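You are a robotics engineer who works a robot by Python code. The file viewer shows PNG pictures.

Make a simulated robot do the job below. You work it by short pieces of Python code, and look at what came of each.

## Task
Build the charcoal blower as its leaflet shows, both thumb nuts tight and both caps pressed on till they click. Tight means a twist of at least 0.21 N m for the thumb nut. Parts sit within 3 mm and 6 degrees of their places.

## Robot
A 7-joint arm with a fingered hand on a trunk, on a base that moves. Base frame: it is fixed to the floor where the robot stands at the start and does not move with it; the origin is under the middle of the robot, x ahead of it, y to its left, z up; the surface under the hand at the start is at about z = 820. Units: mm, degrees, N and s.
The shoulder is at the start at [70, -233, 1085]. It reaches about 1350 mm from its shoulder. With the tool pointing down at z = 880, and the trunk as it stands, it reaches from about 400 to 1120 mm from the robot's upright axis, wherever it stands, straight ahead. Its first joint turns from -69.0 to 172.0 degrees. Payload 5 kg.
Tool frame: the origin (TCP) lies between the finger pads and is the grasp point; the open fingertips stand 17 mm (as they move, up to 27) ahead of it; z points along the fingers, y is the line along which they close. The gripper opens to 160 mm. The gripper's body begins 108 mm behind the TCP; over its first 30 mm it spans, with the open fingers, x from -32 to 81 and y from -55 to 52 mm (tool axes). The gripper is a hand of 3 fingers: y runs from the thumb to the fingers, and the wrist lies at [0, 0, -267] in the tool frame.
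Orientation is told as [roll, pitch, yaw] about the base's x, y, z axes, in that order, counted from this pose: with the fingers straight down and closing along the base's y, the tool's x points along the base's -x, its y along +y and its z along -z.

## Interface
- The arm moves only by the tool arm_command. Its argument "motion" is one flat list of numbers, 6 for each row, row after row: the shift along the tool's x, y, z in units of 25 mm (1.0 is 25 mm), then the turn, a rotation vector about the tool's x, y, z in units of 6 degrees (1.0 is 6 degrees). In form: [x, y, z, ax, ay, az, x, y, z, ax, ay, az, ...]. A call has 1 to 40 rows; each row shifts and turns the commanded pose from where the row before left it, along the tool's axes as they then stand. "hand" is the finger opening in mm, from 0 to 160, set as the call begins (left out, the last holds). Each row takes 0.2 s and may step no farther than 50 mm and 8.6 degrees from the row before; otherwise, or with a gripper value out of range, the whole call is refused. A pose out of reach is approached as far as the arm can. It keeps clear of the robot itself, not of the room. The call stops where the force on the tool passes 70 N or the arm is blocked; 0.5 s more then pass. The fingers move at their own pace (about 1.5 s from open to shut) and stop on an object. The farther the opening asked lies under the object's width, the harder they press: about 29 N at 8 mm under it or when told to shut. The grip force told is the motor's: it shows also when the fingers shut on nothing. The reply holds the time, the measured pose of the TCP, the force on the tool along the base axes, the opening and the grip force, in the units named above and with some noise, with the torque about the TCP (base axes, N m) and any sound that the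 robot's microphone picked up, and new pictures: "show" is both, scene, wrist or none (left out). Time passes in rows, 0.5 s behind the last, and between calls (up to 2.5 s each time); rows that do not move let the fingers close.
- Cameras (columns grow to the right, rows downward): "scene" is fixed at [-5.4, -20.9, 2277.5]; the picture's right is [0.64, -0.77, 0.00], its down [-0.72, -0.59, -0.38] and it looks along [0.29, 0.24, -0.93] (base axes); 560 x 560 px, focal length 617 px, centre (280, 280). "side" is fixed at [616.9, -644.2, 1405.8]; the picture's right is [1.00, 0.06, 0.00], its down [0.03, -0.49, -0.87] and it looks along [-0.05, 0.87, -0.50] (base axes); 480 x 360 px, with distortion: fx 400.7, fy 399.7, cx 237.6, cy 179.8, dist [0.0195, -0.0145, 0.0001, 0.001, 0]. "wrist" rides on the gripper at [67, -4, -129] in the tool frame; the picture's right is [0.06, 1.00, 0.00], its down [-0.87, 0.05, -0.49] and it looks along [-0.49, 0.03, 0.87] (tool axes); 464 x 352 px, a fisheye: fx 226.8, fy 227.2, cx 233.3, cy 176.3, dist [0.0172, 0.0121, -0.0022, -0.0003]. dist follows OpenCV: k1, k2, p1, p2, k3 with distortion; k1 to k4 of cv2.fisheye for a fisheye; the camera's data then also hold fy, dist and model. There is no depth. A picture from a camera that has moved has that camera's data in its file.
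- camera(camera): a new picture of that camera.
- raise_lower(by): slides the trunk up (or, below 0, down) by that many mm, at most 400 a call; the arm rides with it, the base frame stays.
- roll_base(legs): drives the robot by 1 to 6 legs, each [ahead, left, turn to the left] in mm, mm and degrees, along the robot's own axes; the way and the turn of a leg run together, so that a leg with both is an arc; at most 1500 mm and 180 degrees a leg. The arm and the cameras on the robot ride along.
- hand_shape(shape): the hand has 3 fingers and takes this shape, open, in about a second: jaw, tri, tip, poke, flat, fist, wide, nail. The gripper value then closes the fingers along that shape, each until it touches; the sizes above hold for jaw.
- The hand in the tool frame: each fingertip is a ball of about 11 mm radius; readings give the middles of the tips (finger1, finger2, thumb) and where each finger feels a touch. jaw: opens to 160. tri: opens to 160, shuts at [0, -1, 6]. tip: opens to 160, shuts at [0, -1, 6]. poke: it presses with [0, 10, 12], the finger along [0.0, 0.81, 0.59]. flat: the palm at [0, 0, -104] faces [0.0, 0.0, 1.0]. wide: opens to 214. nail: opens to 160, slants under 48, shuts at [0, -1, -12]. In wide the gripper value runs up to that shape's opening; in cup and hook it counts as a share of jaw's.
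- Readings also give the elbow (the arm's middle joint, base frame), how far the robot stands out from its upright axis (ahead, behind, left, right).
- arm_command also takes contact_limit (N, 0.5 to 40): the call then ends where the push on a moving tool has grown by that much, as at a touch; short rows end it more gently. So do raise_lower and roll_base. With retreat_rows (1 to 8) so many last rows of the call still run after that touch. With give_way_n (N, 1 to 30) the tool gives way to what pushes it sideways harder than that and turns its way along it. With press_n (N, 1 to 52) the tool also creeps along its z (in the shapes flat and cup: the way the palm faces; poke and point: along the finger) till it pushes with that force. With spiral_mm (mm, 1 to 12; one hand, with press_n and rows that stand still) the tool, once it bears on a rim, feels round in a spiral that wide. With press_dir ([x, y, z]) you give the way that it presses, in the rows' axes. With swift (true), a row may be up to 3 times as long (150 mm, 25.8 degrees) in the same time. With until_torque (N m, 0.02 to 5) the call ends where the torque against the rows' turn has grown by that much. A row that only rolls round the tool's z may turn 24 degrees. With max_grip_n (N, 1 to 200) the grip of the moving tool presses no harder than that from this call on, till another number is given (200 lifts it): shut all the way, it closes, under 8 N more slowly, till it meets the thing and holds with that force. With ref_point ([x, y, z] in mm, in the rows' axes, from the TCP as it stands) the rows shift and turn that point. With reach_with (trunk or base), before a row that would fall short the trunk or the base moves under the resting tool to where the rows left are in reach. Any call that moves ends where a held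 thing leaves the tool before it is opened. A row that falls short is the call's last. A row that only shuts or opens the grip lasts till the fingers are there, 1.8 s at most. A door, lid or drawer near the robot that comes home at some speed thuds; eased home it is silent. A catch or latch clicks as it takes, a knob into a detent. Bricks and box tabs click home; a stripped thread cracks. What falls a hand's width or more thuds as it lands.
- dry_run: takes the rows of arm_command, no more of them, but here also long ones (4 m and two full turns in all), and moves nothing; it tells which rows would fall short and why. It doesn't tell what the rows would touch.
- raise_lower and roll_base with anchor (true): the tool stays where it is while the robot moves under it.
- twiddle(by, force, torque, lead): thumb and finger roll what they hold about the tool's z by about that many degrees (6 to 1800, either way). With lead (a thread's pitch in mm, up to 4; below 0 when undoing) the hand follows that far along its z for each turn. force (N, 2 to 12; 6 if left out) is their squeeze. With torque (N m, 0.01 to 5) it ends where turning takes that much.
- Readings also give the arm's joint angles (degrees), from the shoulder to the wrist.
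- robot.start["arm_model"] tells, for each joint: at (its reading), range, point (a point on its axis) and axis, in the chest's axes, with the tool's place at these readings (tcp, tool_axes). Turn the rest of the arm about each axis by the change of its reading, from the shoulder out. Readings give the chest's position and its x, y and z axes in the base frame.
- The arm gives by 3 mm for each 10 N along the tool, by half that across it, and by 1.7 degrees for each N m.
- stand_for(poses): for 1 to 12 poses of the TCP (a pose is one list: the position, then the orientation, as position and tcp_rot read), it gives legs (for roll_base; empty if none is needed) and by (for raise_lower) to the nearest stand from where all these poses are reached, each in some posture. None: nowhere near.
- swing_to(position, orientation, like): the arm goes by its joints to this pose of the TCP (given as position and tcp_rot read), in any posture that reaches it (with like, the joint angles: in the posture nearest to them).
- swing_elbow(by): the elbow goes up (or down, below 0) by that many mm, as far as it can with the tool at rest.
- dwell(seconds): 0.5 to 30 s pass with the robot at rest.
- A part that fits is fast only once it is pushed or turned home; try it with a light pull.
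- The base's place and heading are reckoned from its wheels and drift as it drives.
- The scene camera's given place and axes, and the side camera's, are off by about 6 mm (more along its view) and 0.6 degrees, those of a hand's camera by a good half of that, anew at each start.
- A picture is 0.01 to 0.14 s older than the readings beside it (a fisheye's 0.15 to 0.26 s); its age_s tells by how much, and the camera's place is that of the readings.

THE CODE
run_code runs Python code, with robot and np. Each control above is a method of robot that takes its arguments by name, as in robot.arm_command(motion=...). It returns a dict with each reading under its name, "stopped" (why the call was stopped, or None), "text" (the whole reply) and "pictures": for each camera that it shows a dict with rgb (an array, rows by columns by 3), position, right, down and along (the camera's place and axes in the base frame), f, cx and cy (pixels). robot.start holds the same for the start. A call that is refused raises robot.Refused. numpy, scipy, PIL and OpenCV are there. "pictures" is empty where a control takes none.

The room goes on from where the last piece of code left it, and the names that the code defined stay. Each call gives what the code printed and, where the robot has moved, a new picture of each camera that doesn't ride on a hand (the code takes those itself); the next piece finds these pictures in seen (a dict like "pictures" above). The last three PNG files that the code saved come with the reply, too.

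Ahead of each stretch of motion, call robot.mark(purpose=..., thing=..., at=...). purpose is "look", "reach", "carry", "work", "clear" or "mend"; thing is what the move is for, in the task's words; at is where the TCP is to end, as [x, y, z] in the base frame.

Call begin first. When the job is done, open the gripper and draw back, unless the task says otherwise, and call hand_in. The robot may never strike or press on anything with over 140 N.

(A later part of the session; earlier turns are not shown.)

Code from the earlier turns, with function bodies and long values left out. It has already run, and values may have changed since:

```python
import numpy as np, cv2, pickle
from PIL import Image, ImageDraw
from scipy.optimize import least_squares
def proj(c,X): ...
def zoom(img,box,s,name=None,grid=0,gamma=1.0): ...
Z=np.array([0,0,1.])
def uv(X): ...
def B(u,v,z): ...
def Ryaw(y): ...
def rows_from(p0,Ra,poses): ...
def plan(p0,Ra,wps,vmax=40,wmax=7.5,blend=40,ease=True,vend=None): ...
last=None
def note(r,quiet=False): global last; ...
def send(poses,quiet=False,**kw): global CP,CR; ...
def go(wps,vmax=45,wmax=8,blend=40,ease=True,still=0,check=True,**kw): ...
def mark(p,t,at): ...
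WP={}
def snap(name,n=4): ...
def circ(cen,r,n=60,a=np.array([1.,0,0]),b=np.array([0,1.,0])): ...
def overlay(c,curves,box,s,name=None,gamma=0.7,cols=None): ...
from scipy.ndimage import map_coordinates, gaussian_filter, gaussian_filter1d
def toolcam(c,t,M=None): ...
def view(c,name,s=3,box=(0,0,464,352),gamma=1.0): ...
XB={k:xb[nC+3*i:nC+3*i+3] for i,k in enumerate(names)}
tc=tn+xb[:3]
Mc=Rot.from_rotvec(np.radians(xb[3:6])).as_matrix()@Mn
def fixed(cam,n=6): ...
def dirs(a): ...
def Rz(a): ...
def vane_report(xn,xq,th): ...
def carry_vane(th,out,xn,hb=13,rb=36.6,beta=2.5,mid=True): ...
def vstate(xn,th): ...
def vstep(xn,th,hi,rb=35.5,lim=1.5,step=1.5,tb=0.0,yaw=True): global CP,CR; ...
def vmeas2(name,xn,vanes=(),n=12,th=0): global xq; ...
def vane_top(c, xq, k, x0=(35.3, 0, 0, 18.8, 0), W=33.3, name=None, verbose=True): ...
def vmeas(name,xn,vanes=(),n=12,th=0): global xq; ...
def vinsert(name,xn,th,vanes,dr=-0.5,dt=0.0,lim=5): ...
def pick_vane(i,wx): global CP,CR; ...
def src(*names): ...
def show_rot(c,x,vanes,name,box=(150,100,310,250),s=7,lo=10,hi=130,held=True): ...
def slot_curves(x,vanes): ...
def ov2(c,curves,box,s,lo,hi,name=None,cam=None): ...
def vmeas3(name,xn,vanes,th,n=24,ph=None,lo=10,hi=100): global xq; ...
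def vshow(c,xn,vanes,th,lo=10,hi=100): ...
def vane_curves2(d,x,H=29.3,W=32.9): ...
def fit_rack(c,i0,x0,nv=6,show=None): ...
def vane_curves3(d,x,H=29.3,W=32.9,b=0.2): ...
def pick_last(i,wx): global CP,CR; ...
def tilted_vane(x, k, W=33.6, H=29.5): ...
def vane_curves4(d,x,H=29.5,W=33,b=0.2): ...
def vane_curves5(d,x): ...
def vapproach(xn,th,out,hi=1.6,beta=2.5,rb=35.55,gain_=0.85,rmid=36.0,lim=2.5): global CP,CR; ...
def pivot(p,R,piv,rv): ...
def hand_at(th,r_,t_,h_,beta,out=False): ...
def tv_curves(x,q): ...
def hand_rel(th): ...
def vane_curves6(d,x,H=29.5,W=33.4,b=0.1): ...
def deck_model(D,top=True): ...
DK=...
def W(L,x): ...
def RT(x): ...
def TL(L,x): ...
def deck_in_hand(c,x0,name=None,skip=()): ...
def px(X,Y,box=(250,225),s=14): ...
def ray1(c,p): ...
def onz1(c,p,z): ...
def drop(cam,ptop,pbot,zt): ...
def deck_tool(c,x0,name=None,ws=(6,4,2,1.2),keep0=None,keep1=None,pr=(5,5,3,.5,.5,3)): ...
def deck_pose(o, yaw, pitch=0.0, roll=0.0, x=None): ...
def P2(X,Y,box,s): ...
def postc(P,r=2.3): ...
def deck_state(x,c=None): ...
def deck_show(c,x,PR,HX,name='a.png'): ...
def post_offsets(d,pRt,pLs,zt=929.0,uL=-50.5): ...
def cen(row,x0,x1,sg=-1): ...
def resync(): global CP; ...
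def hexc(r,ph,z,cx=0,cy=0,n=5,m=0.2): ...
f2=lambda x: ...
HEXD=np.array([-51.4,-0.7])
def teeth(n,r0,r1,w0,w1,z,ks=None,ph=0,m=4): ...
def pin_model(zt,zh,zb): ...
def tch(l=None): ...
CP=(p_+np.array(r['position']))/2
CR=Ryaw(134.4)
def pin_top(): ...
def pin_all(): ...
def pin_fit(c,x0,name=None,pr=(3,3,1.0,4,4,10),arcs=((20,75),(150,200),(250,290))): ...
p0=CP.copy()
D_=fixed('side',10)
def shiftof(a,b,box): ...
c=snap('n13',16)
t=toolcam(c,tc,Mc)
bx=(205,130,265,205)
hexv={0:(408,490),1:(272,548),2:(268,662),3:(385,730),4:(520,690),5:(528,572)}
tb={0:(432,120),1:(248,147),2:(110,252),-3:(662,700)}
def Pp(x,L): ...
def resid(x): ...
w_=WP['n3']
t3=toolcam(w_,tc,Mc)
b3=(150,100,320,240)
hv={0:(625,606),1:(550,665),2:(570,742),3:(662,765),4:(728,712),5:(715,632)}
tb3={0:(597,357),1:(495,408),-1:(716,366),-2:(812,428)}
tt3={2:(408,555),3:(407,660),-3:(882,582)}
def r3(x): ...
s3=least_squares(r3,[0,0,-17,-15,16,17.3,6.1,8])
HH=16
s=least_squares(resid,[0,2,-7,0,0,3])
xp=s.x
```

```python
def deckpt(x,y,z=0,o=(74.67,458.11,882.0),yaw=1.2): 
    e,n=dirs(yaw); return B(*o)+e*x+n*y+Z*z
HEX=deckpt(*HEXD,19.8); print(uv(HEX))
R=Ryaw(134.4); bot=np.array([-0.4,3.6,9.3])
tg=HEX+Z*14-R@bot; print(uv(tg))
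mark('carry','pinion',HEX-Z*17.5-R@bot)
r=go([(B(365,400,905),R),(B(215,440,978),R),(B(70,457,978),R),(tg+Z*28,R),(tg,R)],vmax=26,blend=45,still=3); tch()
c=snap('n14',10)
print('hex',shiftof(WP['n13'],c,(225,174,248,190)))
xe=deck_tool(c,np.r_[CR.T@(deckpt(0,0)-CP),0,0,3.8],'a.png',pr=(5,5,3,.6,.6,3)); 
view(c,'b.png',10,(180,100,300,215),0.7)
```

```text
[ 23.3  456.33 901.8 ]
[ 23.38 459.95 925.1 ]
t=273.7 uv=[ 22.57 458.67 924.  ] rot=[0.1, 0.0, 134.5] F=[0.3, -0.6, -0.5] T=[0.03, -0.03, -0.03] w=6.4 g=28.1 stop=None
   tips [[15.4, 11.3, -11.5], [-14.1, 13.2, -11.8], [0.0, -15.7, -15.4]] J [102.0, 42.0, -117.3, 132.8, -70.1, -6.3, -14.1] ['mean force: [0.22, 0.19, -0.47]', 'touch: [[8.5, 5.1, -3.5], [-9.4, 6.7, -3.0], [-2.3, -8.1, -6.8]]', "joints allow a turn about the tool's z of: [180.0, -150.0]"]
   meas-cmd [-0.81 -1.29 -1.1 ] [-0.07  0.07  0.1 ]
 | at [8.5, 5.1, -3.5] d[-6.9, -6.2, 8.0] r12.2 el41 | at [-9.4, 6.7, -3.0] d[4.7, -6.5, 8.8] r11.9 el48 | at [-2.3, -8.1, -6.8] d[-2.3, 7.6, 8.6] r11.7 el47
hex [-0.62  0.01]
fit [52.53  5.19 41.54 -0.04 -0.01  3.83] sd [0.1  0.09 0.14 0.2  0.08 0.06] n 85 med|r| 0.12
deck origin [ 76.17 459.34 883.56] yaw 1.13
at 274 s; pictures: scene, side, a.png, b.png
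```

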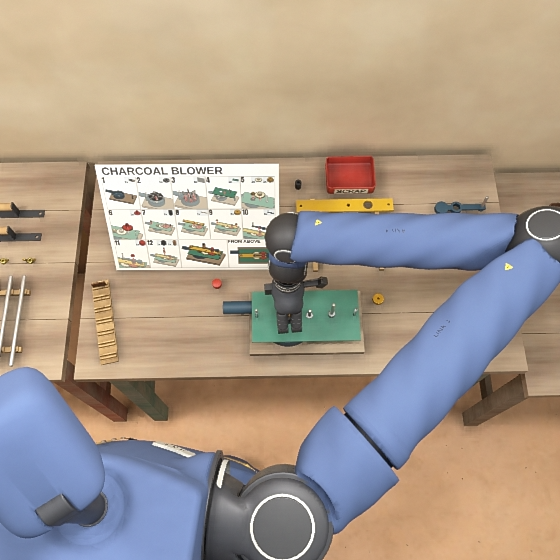

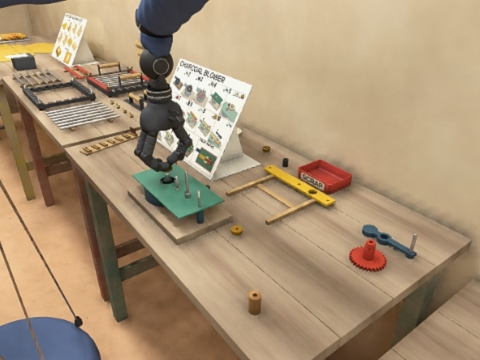

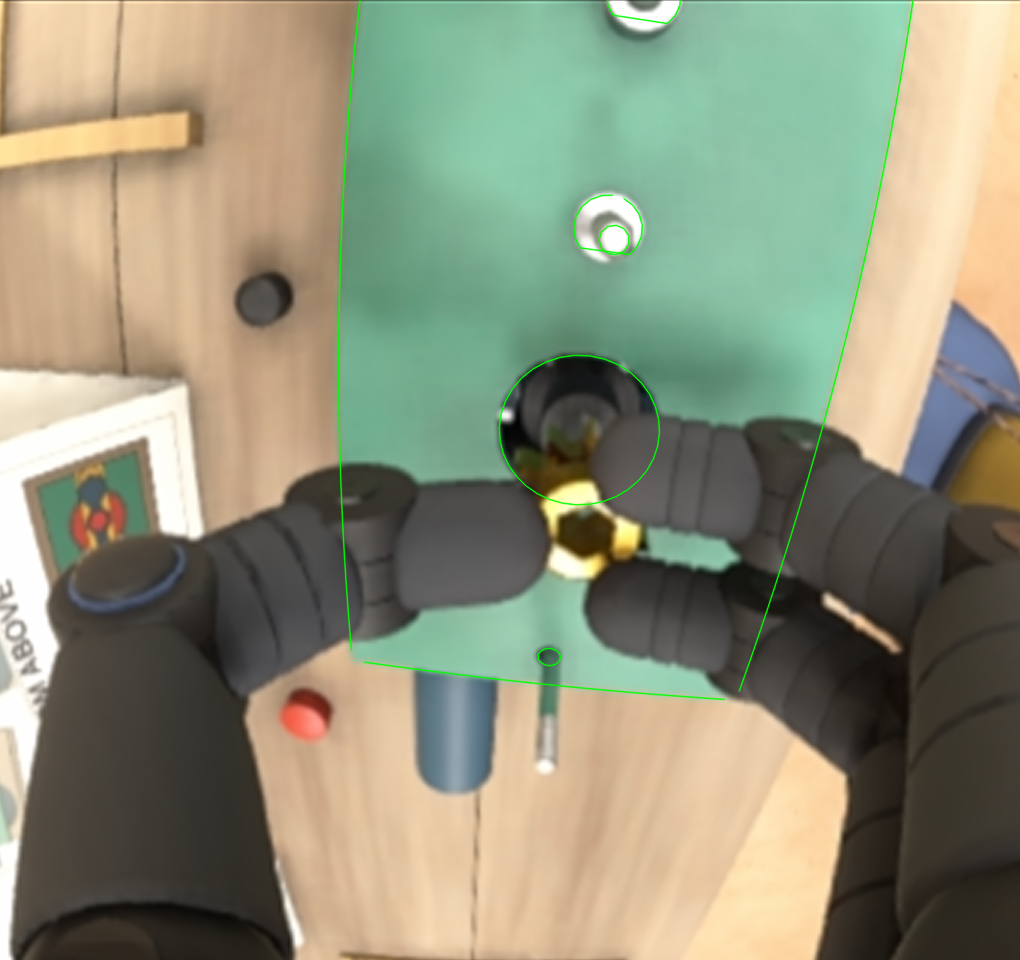

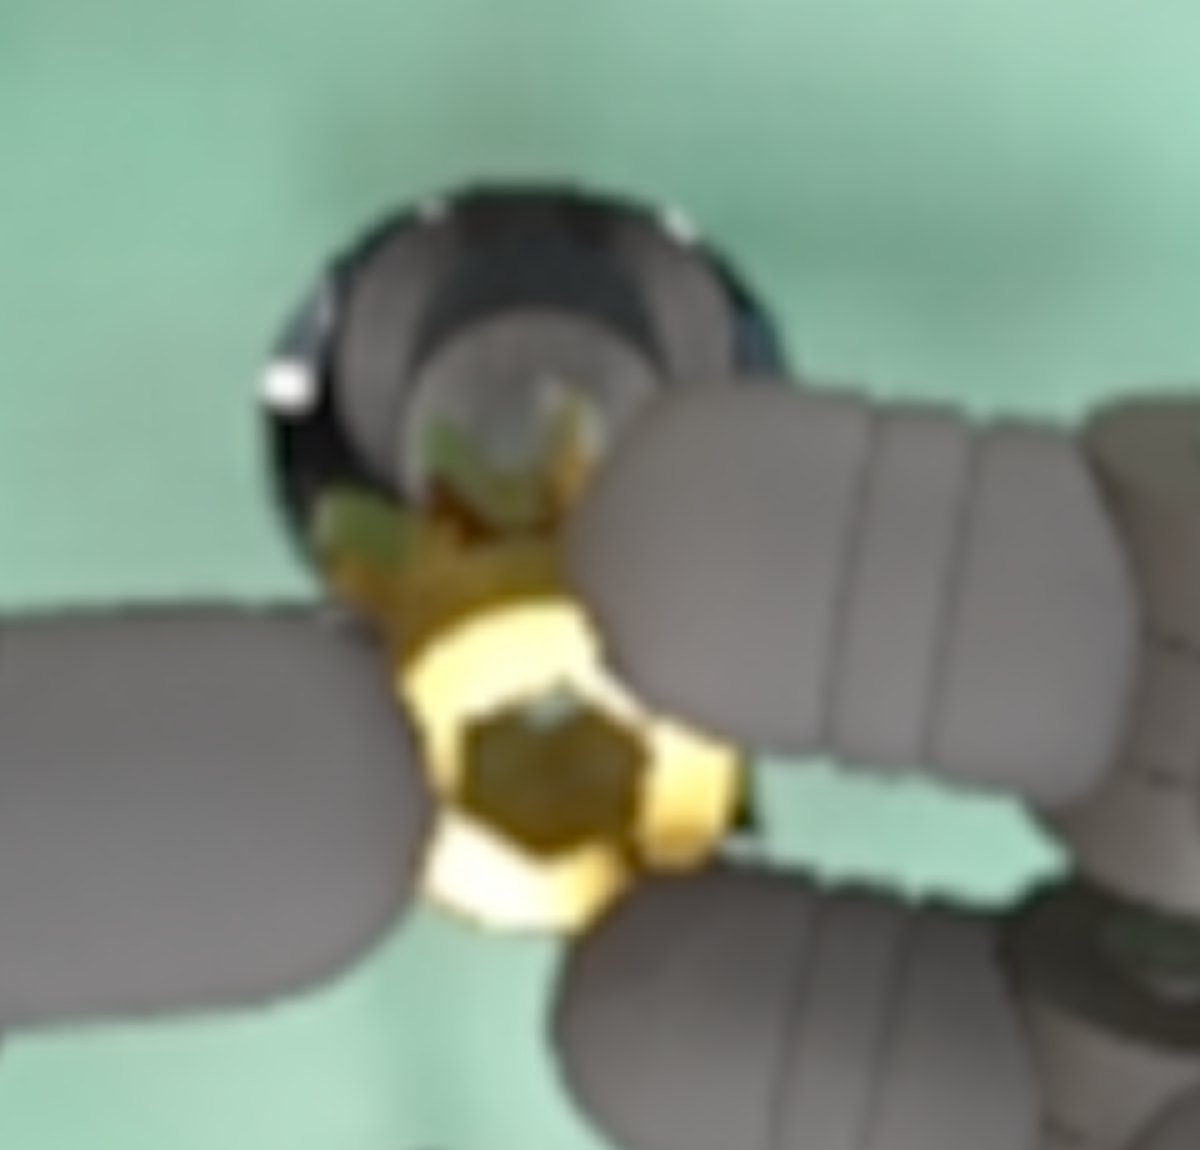

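```python
def intool_deck(xe,p): return np.array(p,float)@RT(xe).T+xe[:3]
h=intool_deck(xe,[*HEXD,19.8]); print('hex in tool',h,'err',h-bot)
d=h-bot; d[2]-=2.0
p1=CP+CR@d
r=send([(CP+CR@(d*np.array([.7,.7,.4])),CR),(CP+CR@(d*np.array([1,1,.8])),CR),(p1,CR),(p1,CR),(p1,CR)]); tch()
c=snap('n15',10)
xe=deck_tool(c,np.r_[xe[:3]-d,0,0,3.8],None,pr=(3,3,3,.4,.4,2)); 
h=intool_deck(xe,[*HEXD,19.8]); print('hex in tool',h,'err',h-bot)
t=toolcam(c,tc,Mc)
overlay(t,TL([circ([*HEXD,2],10.85)]+hexc(6,2.1,19.8,*HEXD,m=0),xe)+TL([circ([DK['hb'],0,0],DK['rb'])],xe),(180,100,300,215),10,'b.png',0.7);
```

```text
hex in tool [ 1.2   2.44 21.73] err [ 1.6  -1.16 12.43]
t=274.9 uv=[ 23.87 460.71 914.2 ] rot=[0.1, 0.0, 134.4] F=[-1.1, 0.0, -1.1] T=[-0.02, -0.01, 0.04] w=6.4 g=27.4 stop=None
   tips [[15.4, 11.3, -11.5], [-14.1, 13.2, -11.8], [0.0, -15.7, -15.4]] J [101.0, 42.1, -117.6, 132.1, -69.7, -7.3, -14.9] ['mean force: [-0.21, 0.13, -0.37]', 'touch: [[9.0, 5.0, -3.4], [-9.1, 7.2, -3.1], [-1.9, -7.9, -7.0]]', "joints allow a turn about the tool's z of: [190.0, -150.0]"]
   meas-cmd [-1.01 -0.54 -0.47] [-0.07  0.07 -0.  ]
 | at [9.0, 5.0, -3.4] d[-6.4, -6.3, 8.1] r12.1 el42 | at [-9.1, 7.2, -3.1] d[5.0, -6.0, 8.7] r11.7 el48 | at [-1.9, -7.9, -7.0] d[-1.9, 7.8, 8.4] r11.6 el46
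fit [50.75  7.35 31.6   0.21 -0.05  3.93] sd [0.13 0.09 0.14 0.18 0.07 0.06] n 87 med|r| 0.17
deck origin [ 76.08 458.32 883.07] yaw 1.04
hex in tool [-0.56  4.6  11.75] err [-0.16  1.    2.45]
at 275 s; pictures: scene, side, b.png
```

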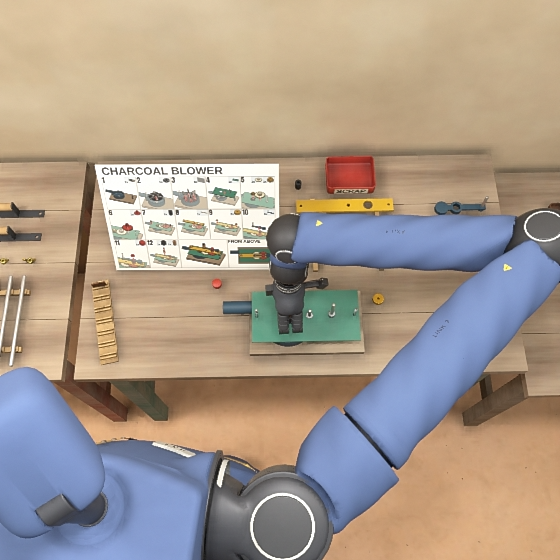

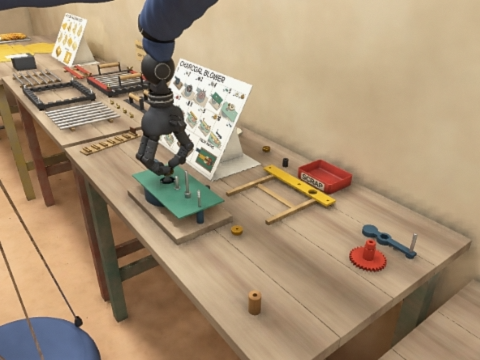

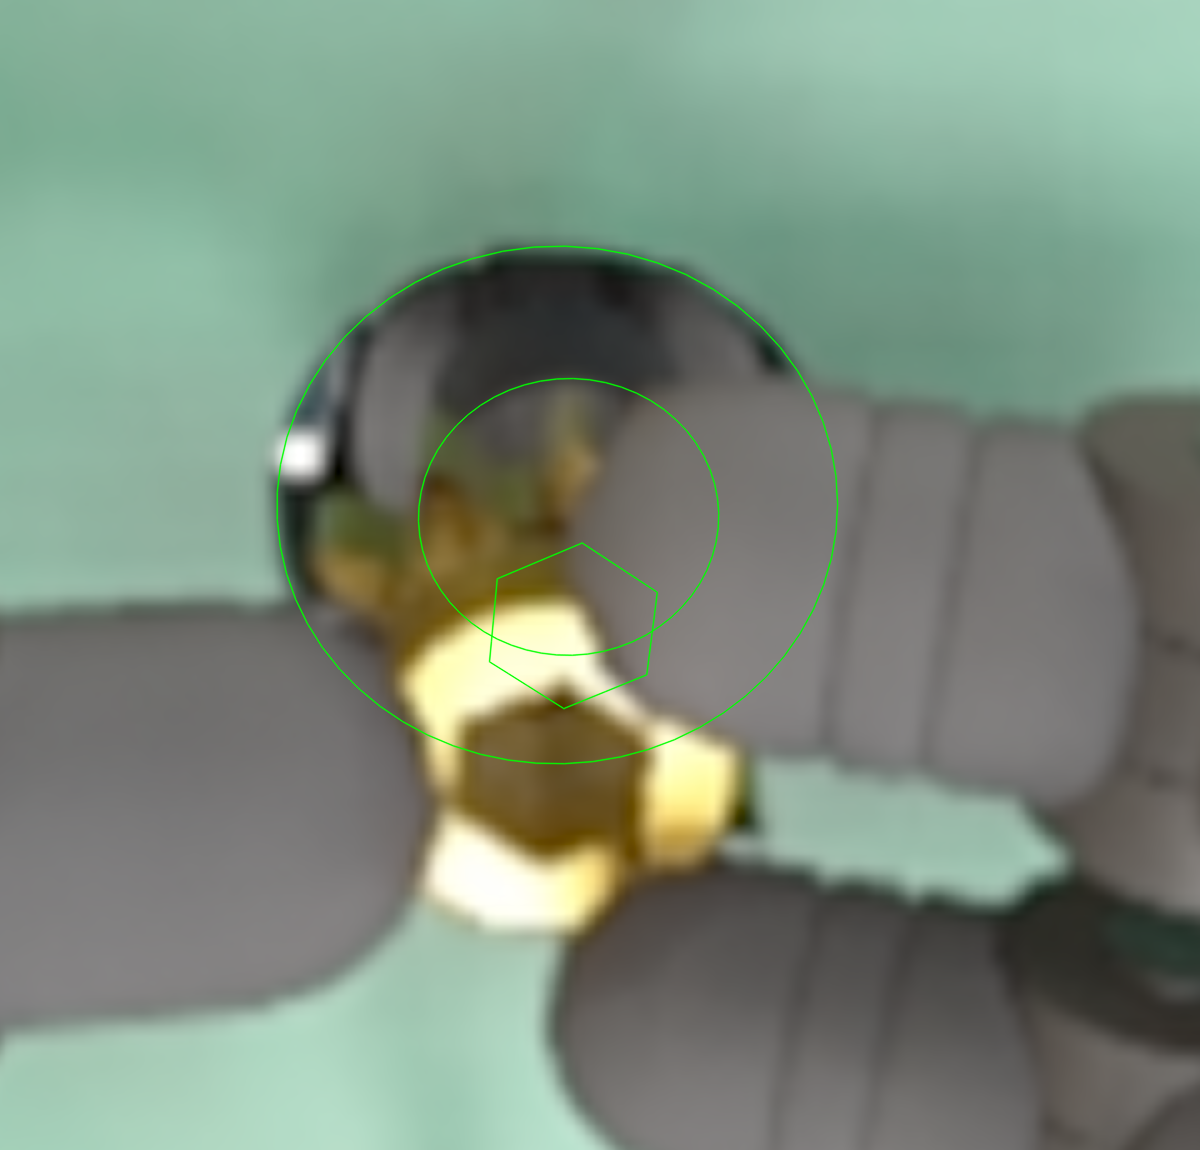

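```python
mark('work','pinion',CP-Z*20)
p0=CP.copy(); o=CR@np.array([-0.1,0.9,0])
ps=[(p0+o-Z*d,CR) for d in (0.5,1.5,2.7,4,5.5,7.5,10,13,16,18.5,20.5,22)]
r=send(ps,contact_limit=3); tch()
if r['stopped']: resync()
c=snap('n16',10); print(uv(CP))
dz=p0[2]-CP[2]
xe=deck_tool(c,np.r_[xe[:3]-[0,.9,dz],0,0,3.9],None,pr=(3,3,3,.4,.4,2)); 
h=intool_deck(xe,[*HEXD,19.8]); print('hex in tool',h,'err',h-bot)
t=toolcam(c,tc,Mc)
overlay(t,TL([circ([*HEXD,2],10.85)]+hexc(6,2.1,19.8,*HEXD,m=0),xe)+TL([circ([DK['hb'],0,0],DK['rb'])],xe),(180,100,300,215),10,'b.png',0.7);
```

```text
t=277.9 uv=[ 24.69 459.52 896.6 ] rot=[0.1, 0.0, 134.4] F=[-1.1, 0.7, -0.1] T=[-0.01, 0.04, 0.05] w=6.4 g=28.3 stop=stopped in row 12: the force on the tool changed by as much as was asked; the commanded pose now lies on the row's line, as far along as the tool got
   tips [[15.4, 11.3, -11.5], [-14.1, 13.2, -11.8], [0.0, -15.7, -15.4]] J [99.1, 42.0, -118.1, 131.3, -69.1, -9.1, -15.7] ['touch: [[8.7, 5.1, -3.9], [-9.2, 6.8, -3.1], [-1.2, -8.2, -6.8]]', "joints allow a turn about the tool's z of: [190.0, -150.0]", "stopped in row 12: the force on the tool changed by as much as was asked; the commanded pose now lies on the row's line, as far along as the tool got"]
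   meas-cmd [-0.17 -0.83  3.93] [-0.07  0.07 -0.  ]
 | at [8.7, 5.1, -3.9] d[-6.7, -6.2, 7.6] r11.9 el40 | at [-9.2, 6.8, -3.1] d[4.9, -6.4, 8.7] r11.9 el47 | at [-1.2, -8.2, -6.8] d[-1.2, 7.5, 8.6] r11.5 el49
[ 24.86 460.35 896.02]
fit [50.49  5.88 12.65  0.1  -0.09  3.83] sd [0.11 0.08 0.11 0.15 0.06 0.05] n 83 med|r| 0.17
deck origin [ 75.66 458.86 883.37] yaw 1.14
hex in tool [-0.81  3.19 -7.23] err [ -0.41  -0.41 -16.53]
at 278 s; pictures: scene, side, b.png
```

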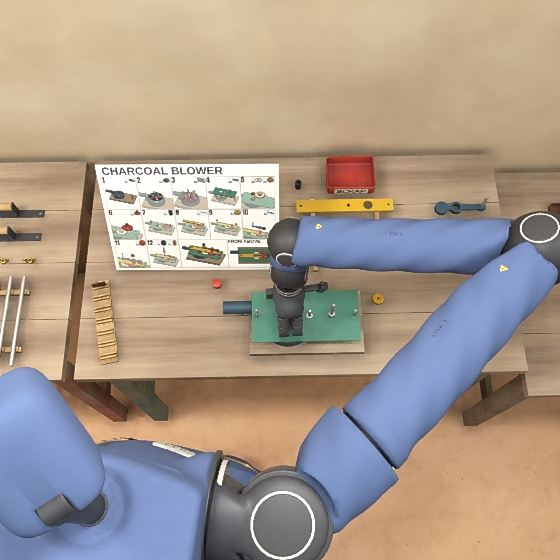

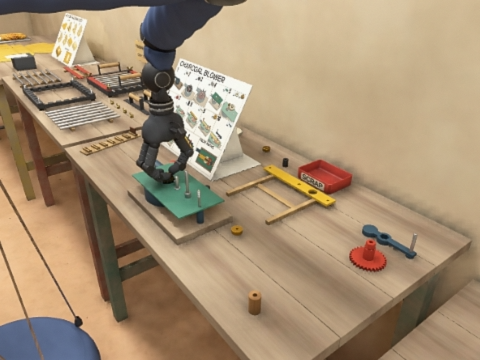

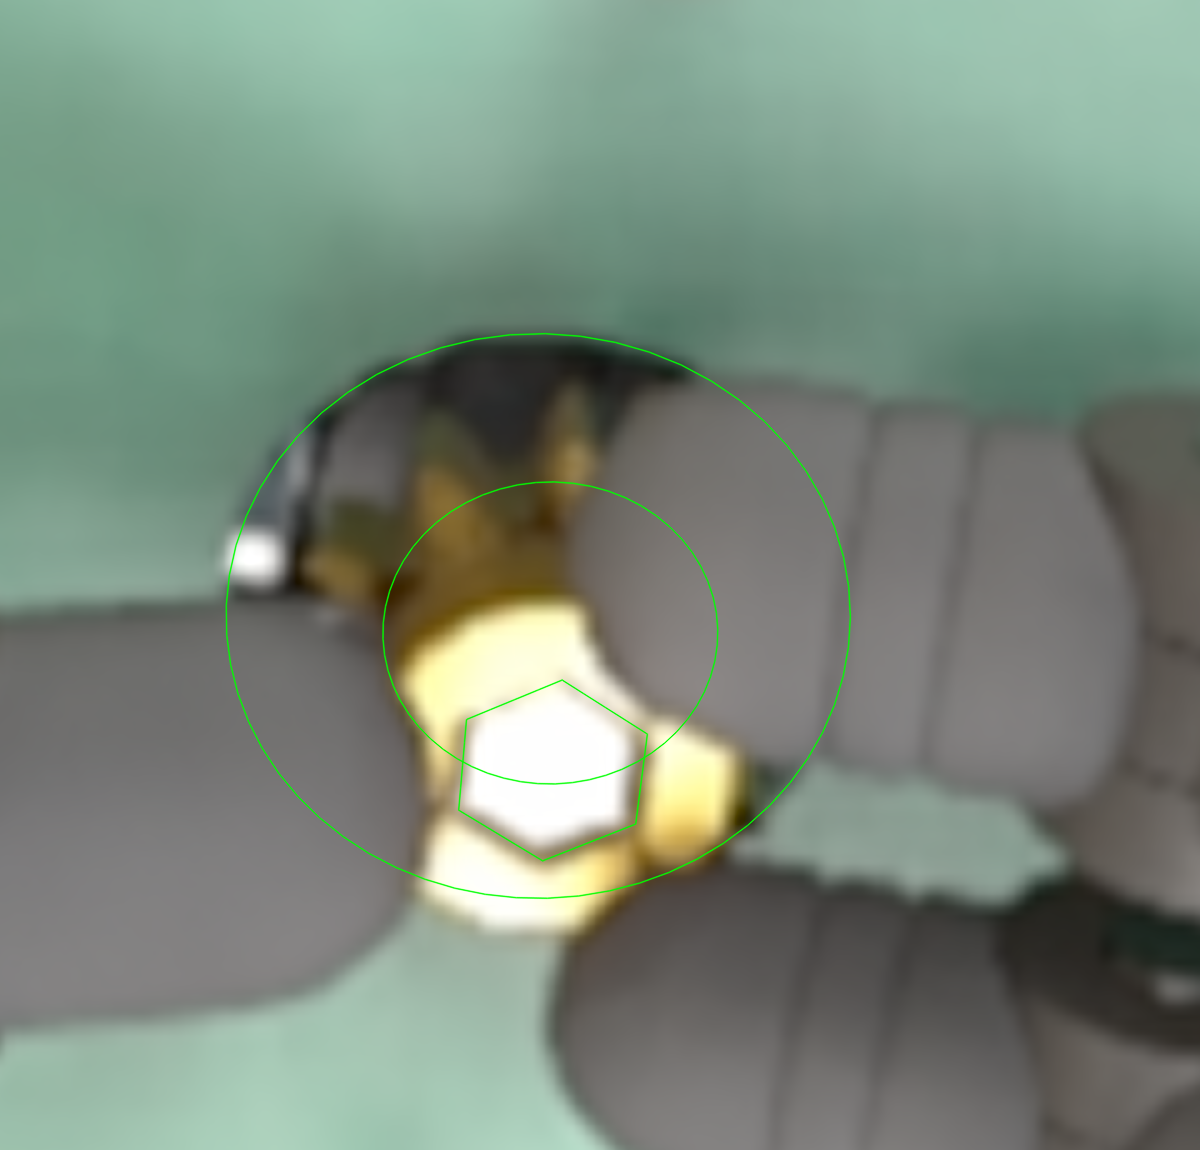

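```python
r=send([(CP,CR)]*3,press_n=7); resync(); print(uv(CP))
mark('clear','pinion',CP+Z*70)
p0=CP.copy()
r=send([(p0+Z*0.5,CR),(p0+Z*1,CR),(p0+Z*2,CR),(p0+Z*8,CR),(p0+Z*25,CR),(p0+Z*50,CR),(p0+Z*68,CR),(p0+Z*74,CR),(p0+Z*74,CR),(p0+Z*74,CR)],hand=44)
c=snap('n17',10)
xe=deck_tool(c,np.r_[CR.T@(deckpt(0,0)-CP),0,0,3.8],None,pr=(5,5,3,.5,.5,3)); 
t=toolcam(c,tc,Mc)
L=[l@Rz(2.1).T+np.array([*HEXD,20]) for l in [circ([0,0,0],10.6)]+teeth(12,13.3,17.3,2.0,0.5,-9)]
overlay(t,TL(L,xe),(190,70,280,170),11,'b.png',0.8); view(c,'a.png',3)
D_=fixed('side',10); Image.fromarray(zoom(D_['rgb'],(135,155,225,225),14,gamma=0.8)).save('c.png')
```

```text
t=278.6 uv=[ 23.82 459.71 894.5 ] rot=[0.1, -0.1, 134.5] F=[0.2, -0.3, 6.0] T=[0.03, 0.03, 0.0] w=6.4 g=28.2 stop=None
   tips [[15.4, 11.3, -11.5], [-14.1, 13.2, -11.8], [0.0, -15.7, -15.4]] J [99.0, 42.1, -118.0, 131.2, -69.1, -9.1, -15.9] ['mean force: [-0.7, -0.27, 4.77]', 'touch: [[9.4, 4.6, -3.2], [-9.0, 6.6, -2.4], [-1.0, -8.0, -6.9]]', "joints allow a turn about the tool's z of: [190.0, -150.0]"]
   meas-cmd [-1.04 -0.63 -1.52] [0.   0.14 0.1 ]
[ 24.86 460.35 894.34]
t=281.6 uv=[ 24.1  459.74 966.6 ] rot=[0.1, 0.0, 134.4] F=[-0.6, -0.2, 0.2] T=[-0.02, 0.0, -0.03] w=42.5 g=0.1 stop=None
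   tips [[15.1, 33.0, -12.4], [-14.4, 32.2, -12.2], [-0.2, -34.2, -13.2]] J [105.6, 43.0, -114.9, 134.3, -72.3, -1.7, -13.1] ['mean force: [-0.24, 0.26, 0.08]', "joints allow a turn about the tool's z of: [180.0, -160.0]"]
   meas-cmd [-0.76 -0.61 -1.74] [-0.07  0.07 -0.  ]
fit [50.19  6.44 83.55  0.1   0.08  3.84] sd [0.11 0.09 0.21 0.27 0.1  0.07] n 94 med|r| 0.11
deck origin [ 75.41 458.28 884.79] yaw 1.12
at 282 s; pictures: scene, side, b.png, a.png, c.png
```

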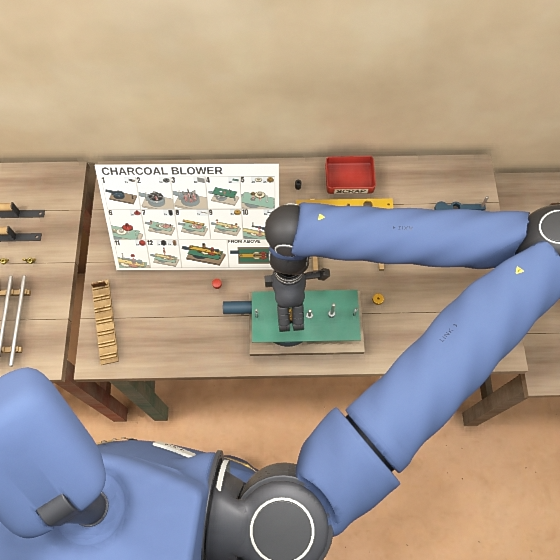

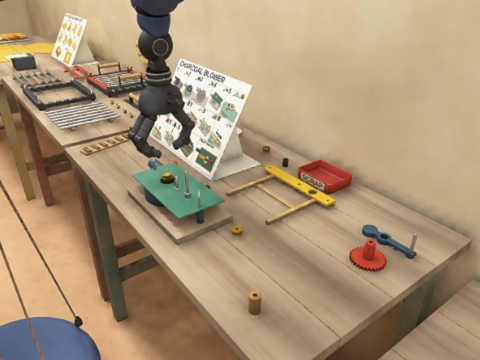

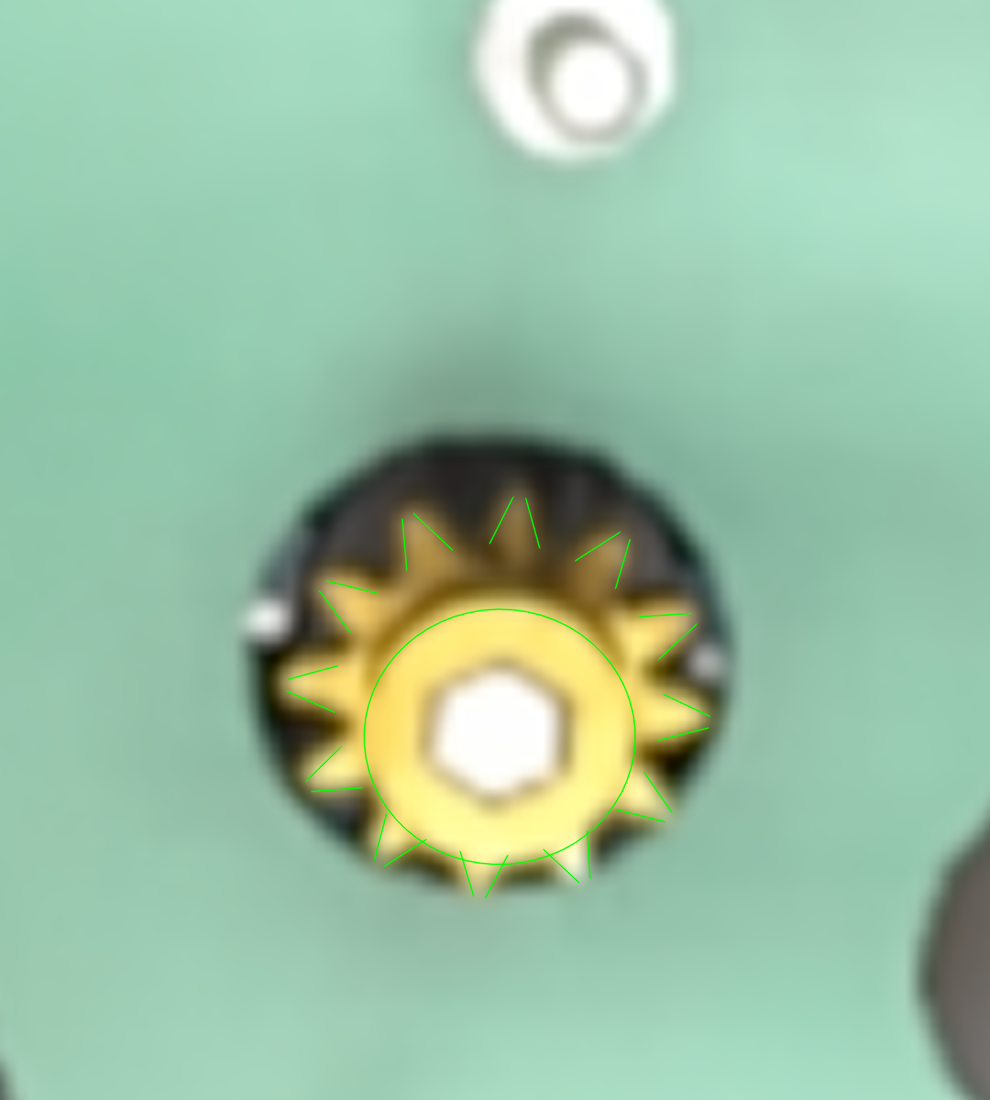

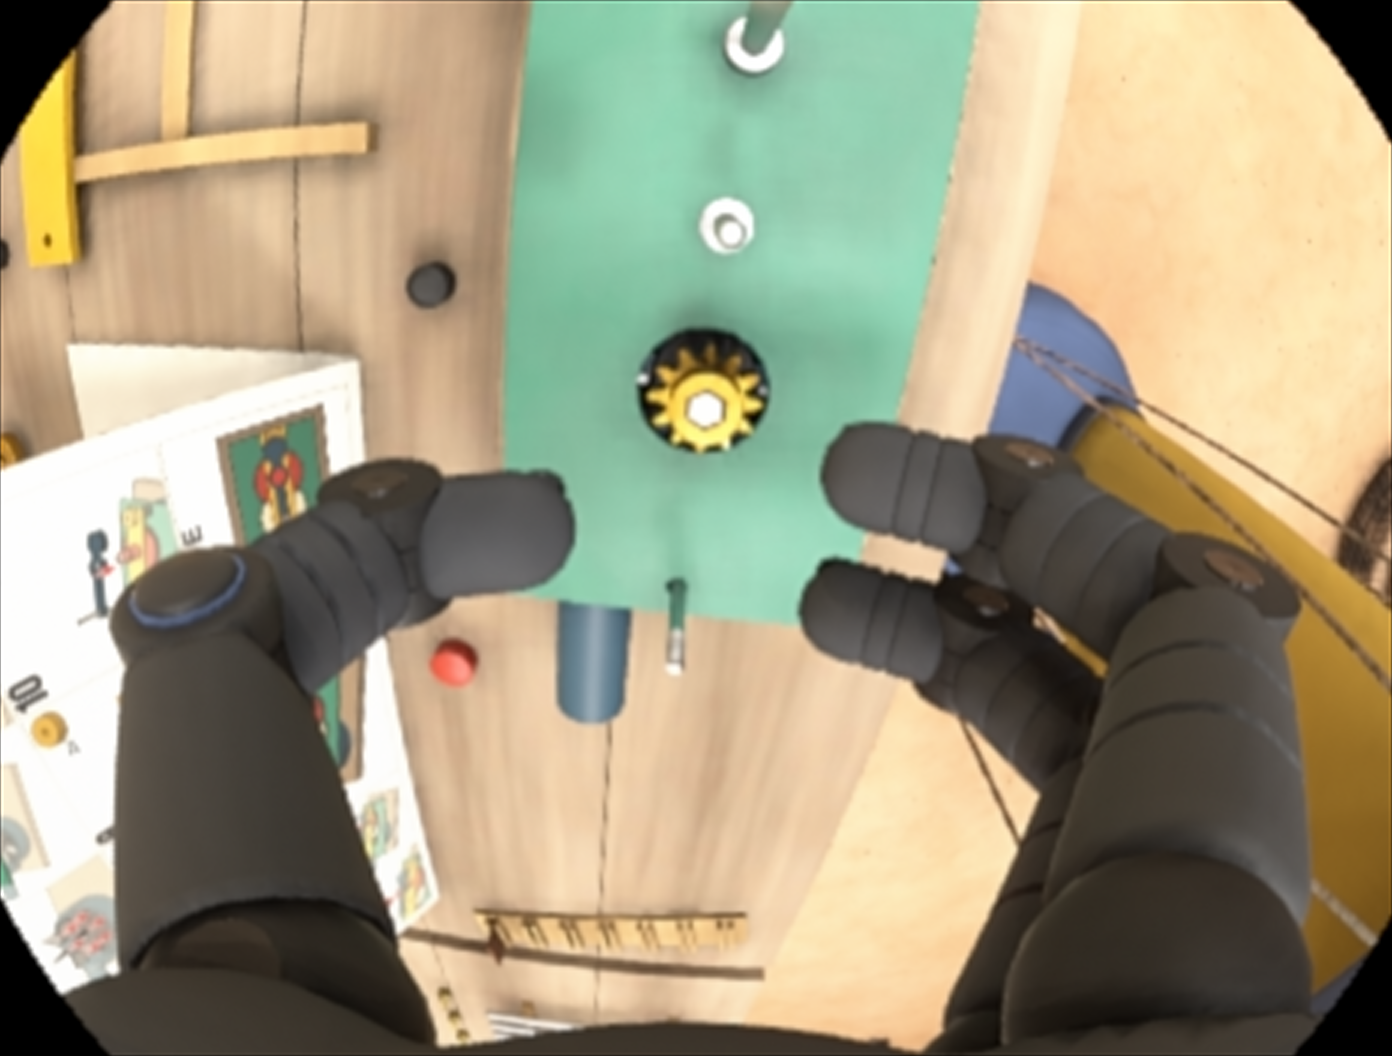

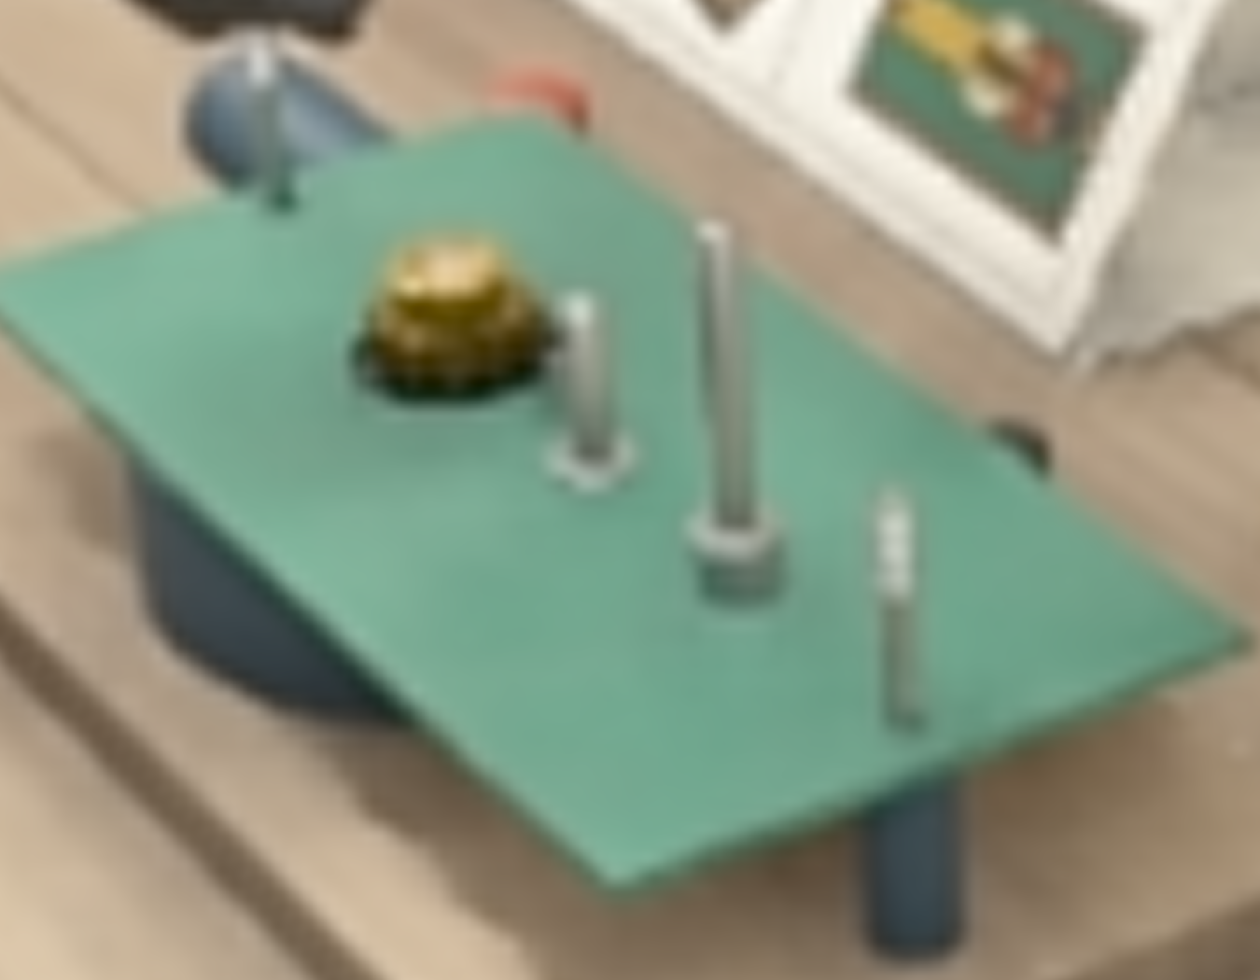

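```python
AM=robot.start['arm_model']; print(AM)
R=Ryaw(130)
ps=plan(CP,CR,[(B(110,620,990),R),(B(100,850,985),R),(B(-200,868,960),R),(B(-228,872,830),R)],vmax=45,wmax=8,blend=60)
d=robot.dry_run(motion=rows_from(CP,CR,ps)); print(d['text']); print(len(ps))
print(uv(np.array(last['elbow'])),last['chest position'],last['trunk travel left (down, up)'])
print({k:uv(v) for k,v in XB.items() if k.startswith('l')})
Image.fromarray(zoom(D_['rgb'],(190,90,300,190),12,gamma=1.2)).save('a.png')
```

```text
{'at': [135.63, 13.73, -106.22, 93.92, -83.69, 43.48, 76.15], 'range': [[-66.0, 170.0], [-23.0, 147.0], [-147.0, 147.0], [2.0, 144.0], [-84.0, 84.0], [-115.0, 115.0], [-172.0, 172.0]], 'point': [[65.4, -143.1, 1.1], [65.4, -231.0, 1.3], [179.4, -270.7, 118.8], [458.8, -328.3, 391.9], [617.6, 66.7, 383.9], [681.0, 51.0, 316.0], [681.4, 50.8, 261.0]], 'axis': [[0.0, -1.0, 0.002], [0.7177, -0.0014, -0.6963], [0.6764, -0.2359, 0.6977], [-0.643, 0.2729, 0.7156], [0.6994, -0.1716, 0.6938], [0.2396, 0.9709, -0.0014], [0.0074, -0.0033, -1.0]], 'slides': [False, False, False, False, False, False, False], 'tcp': [683.0, 50.1, 49.3], 'tool_axes': [[-1.0, 0.0002, -0.0074], [0.0003, 1.0, -0.0033], [0.0074, -0.0033, -1.0]]}
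every row is in reach
fingertips at the last pose, as now bent (base frame): [[512.0, 697.0, 839.0], [493.0, 720.0, 839.0], [554.0, 752.0, 840.0]]
21
[ 412.13  368.9  1461.9 ] [-178.6, 144.4, 1359.5] [-753.0, 187.0]
{'lBR': array([  2.63, 602.5 , 825.02]), 'lBL': array([-416.55,  599.89,  824.62]), 'lTL': array([-417.46,  751.9 , 1083.36])}
at 282 s; pictures: scene, side, a.png
```

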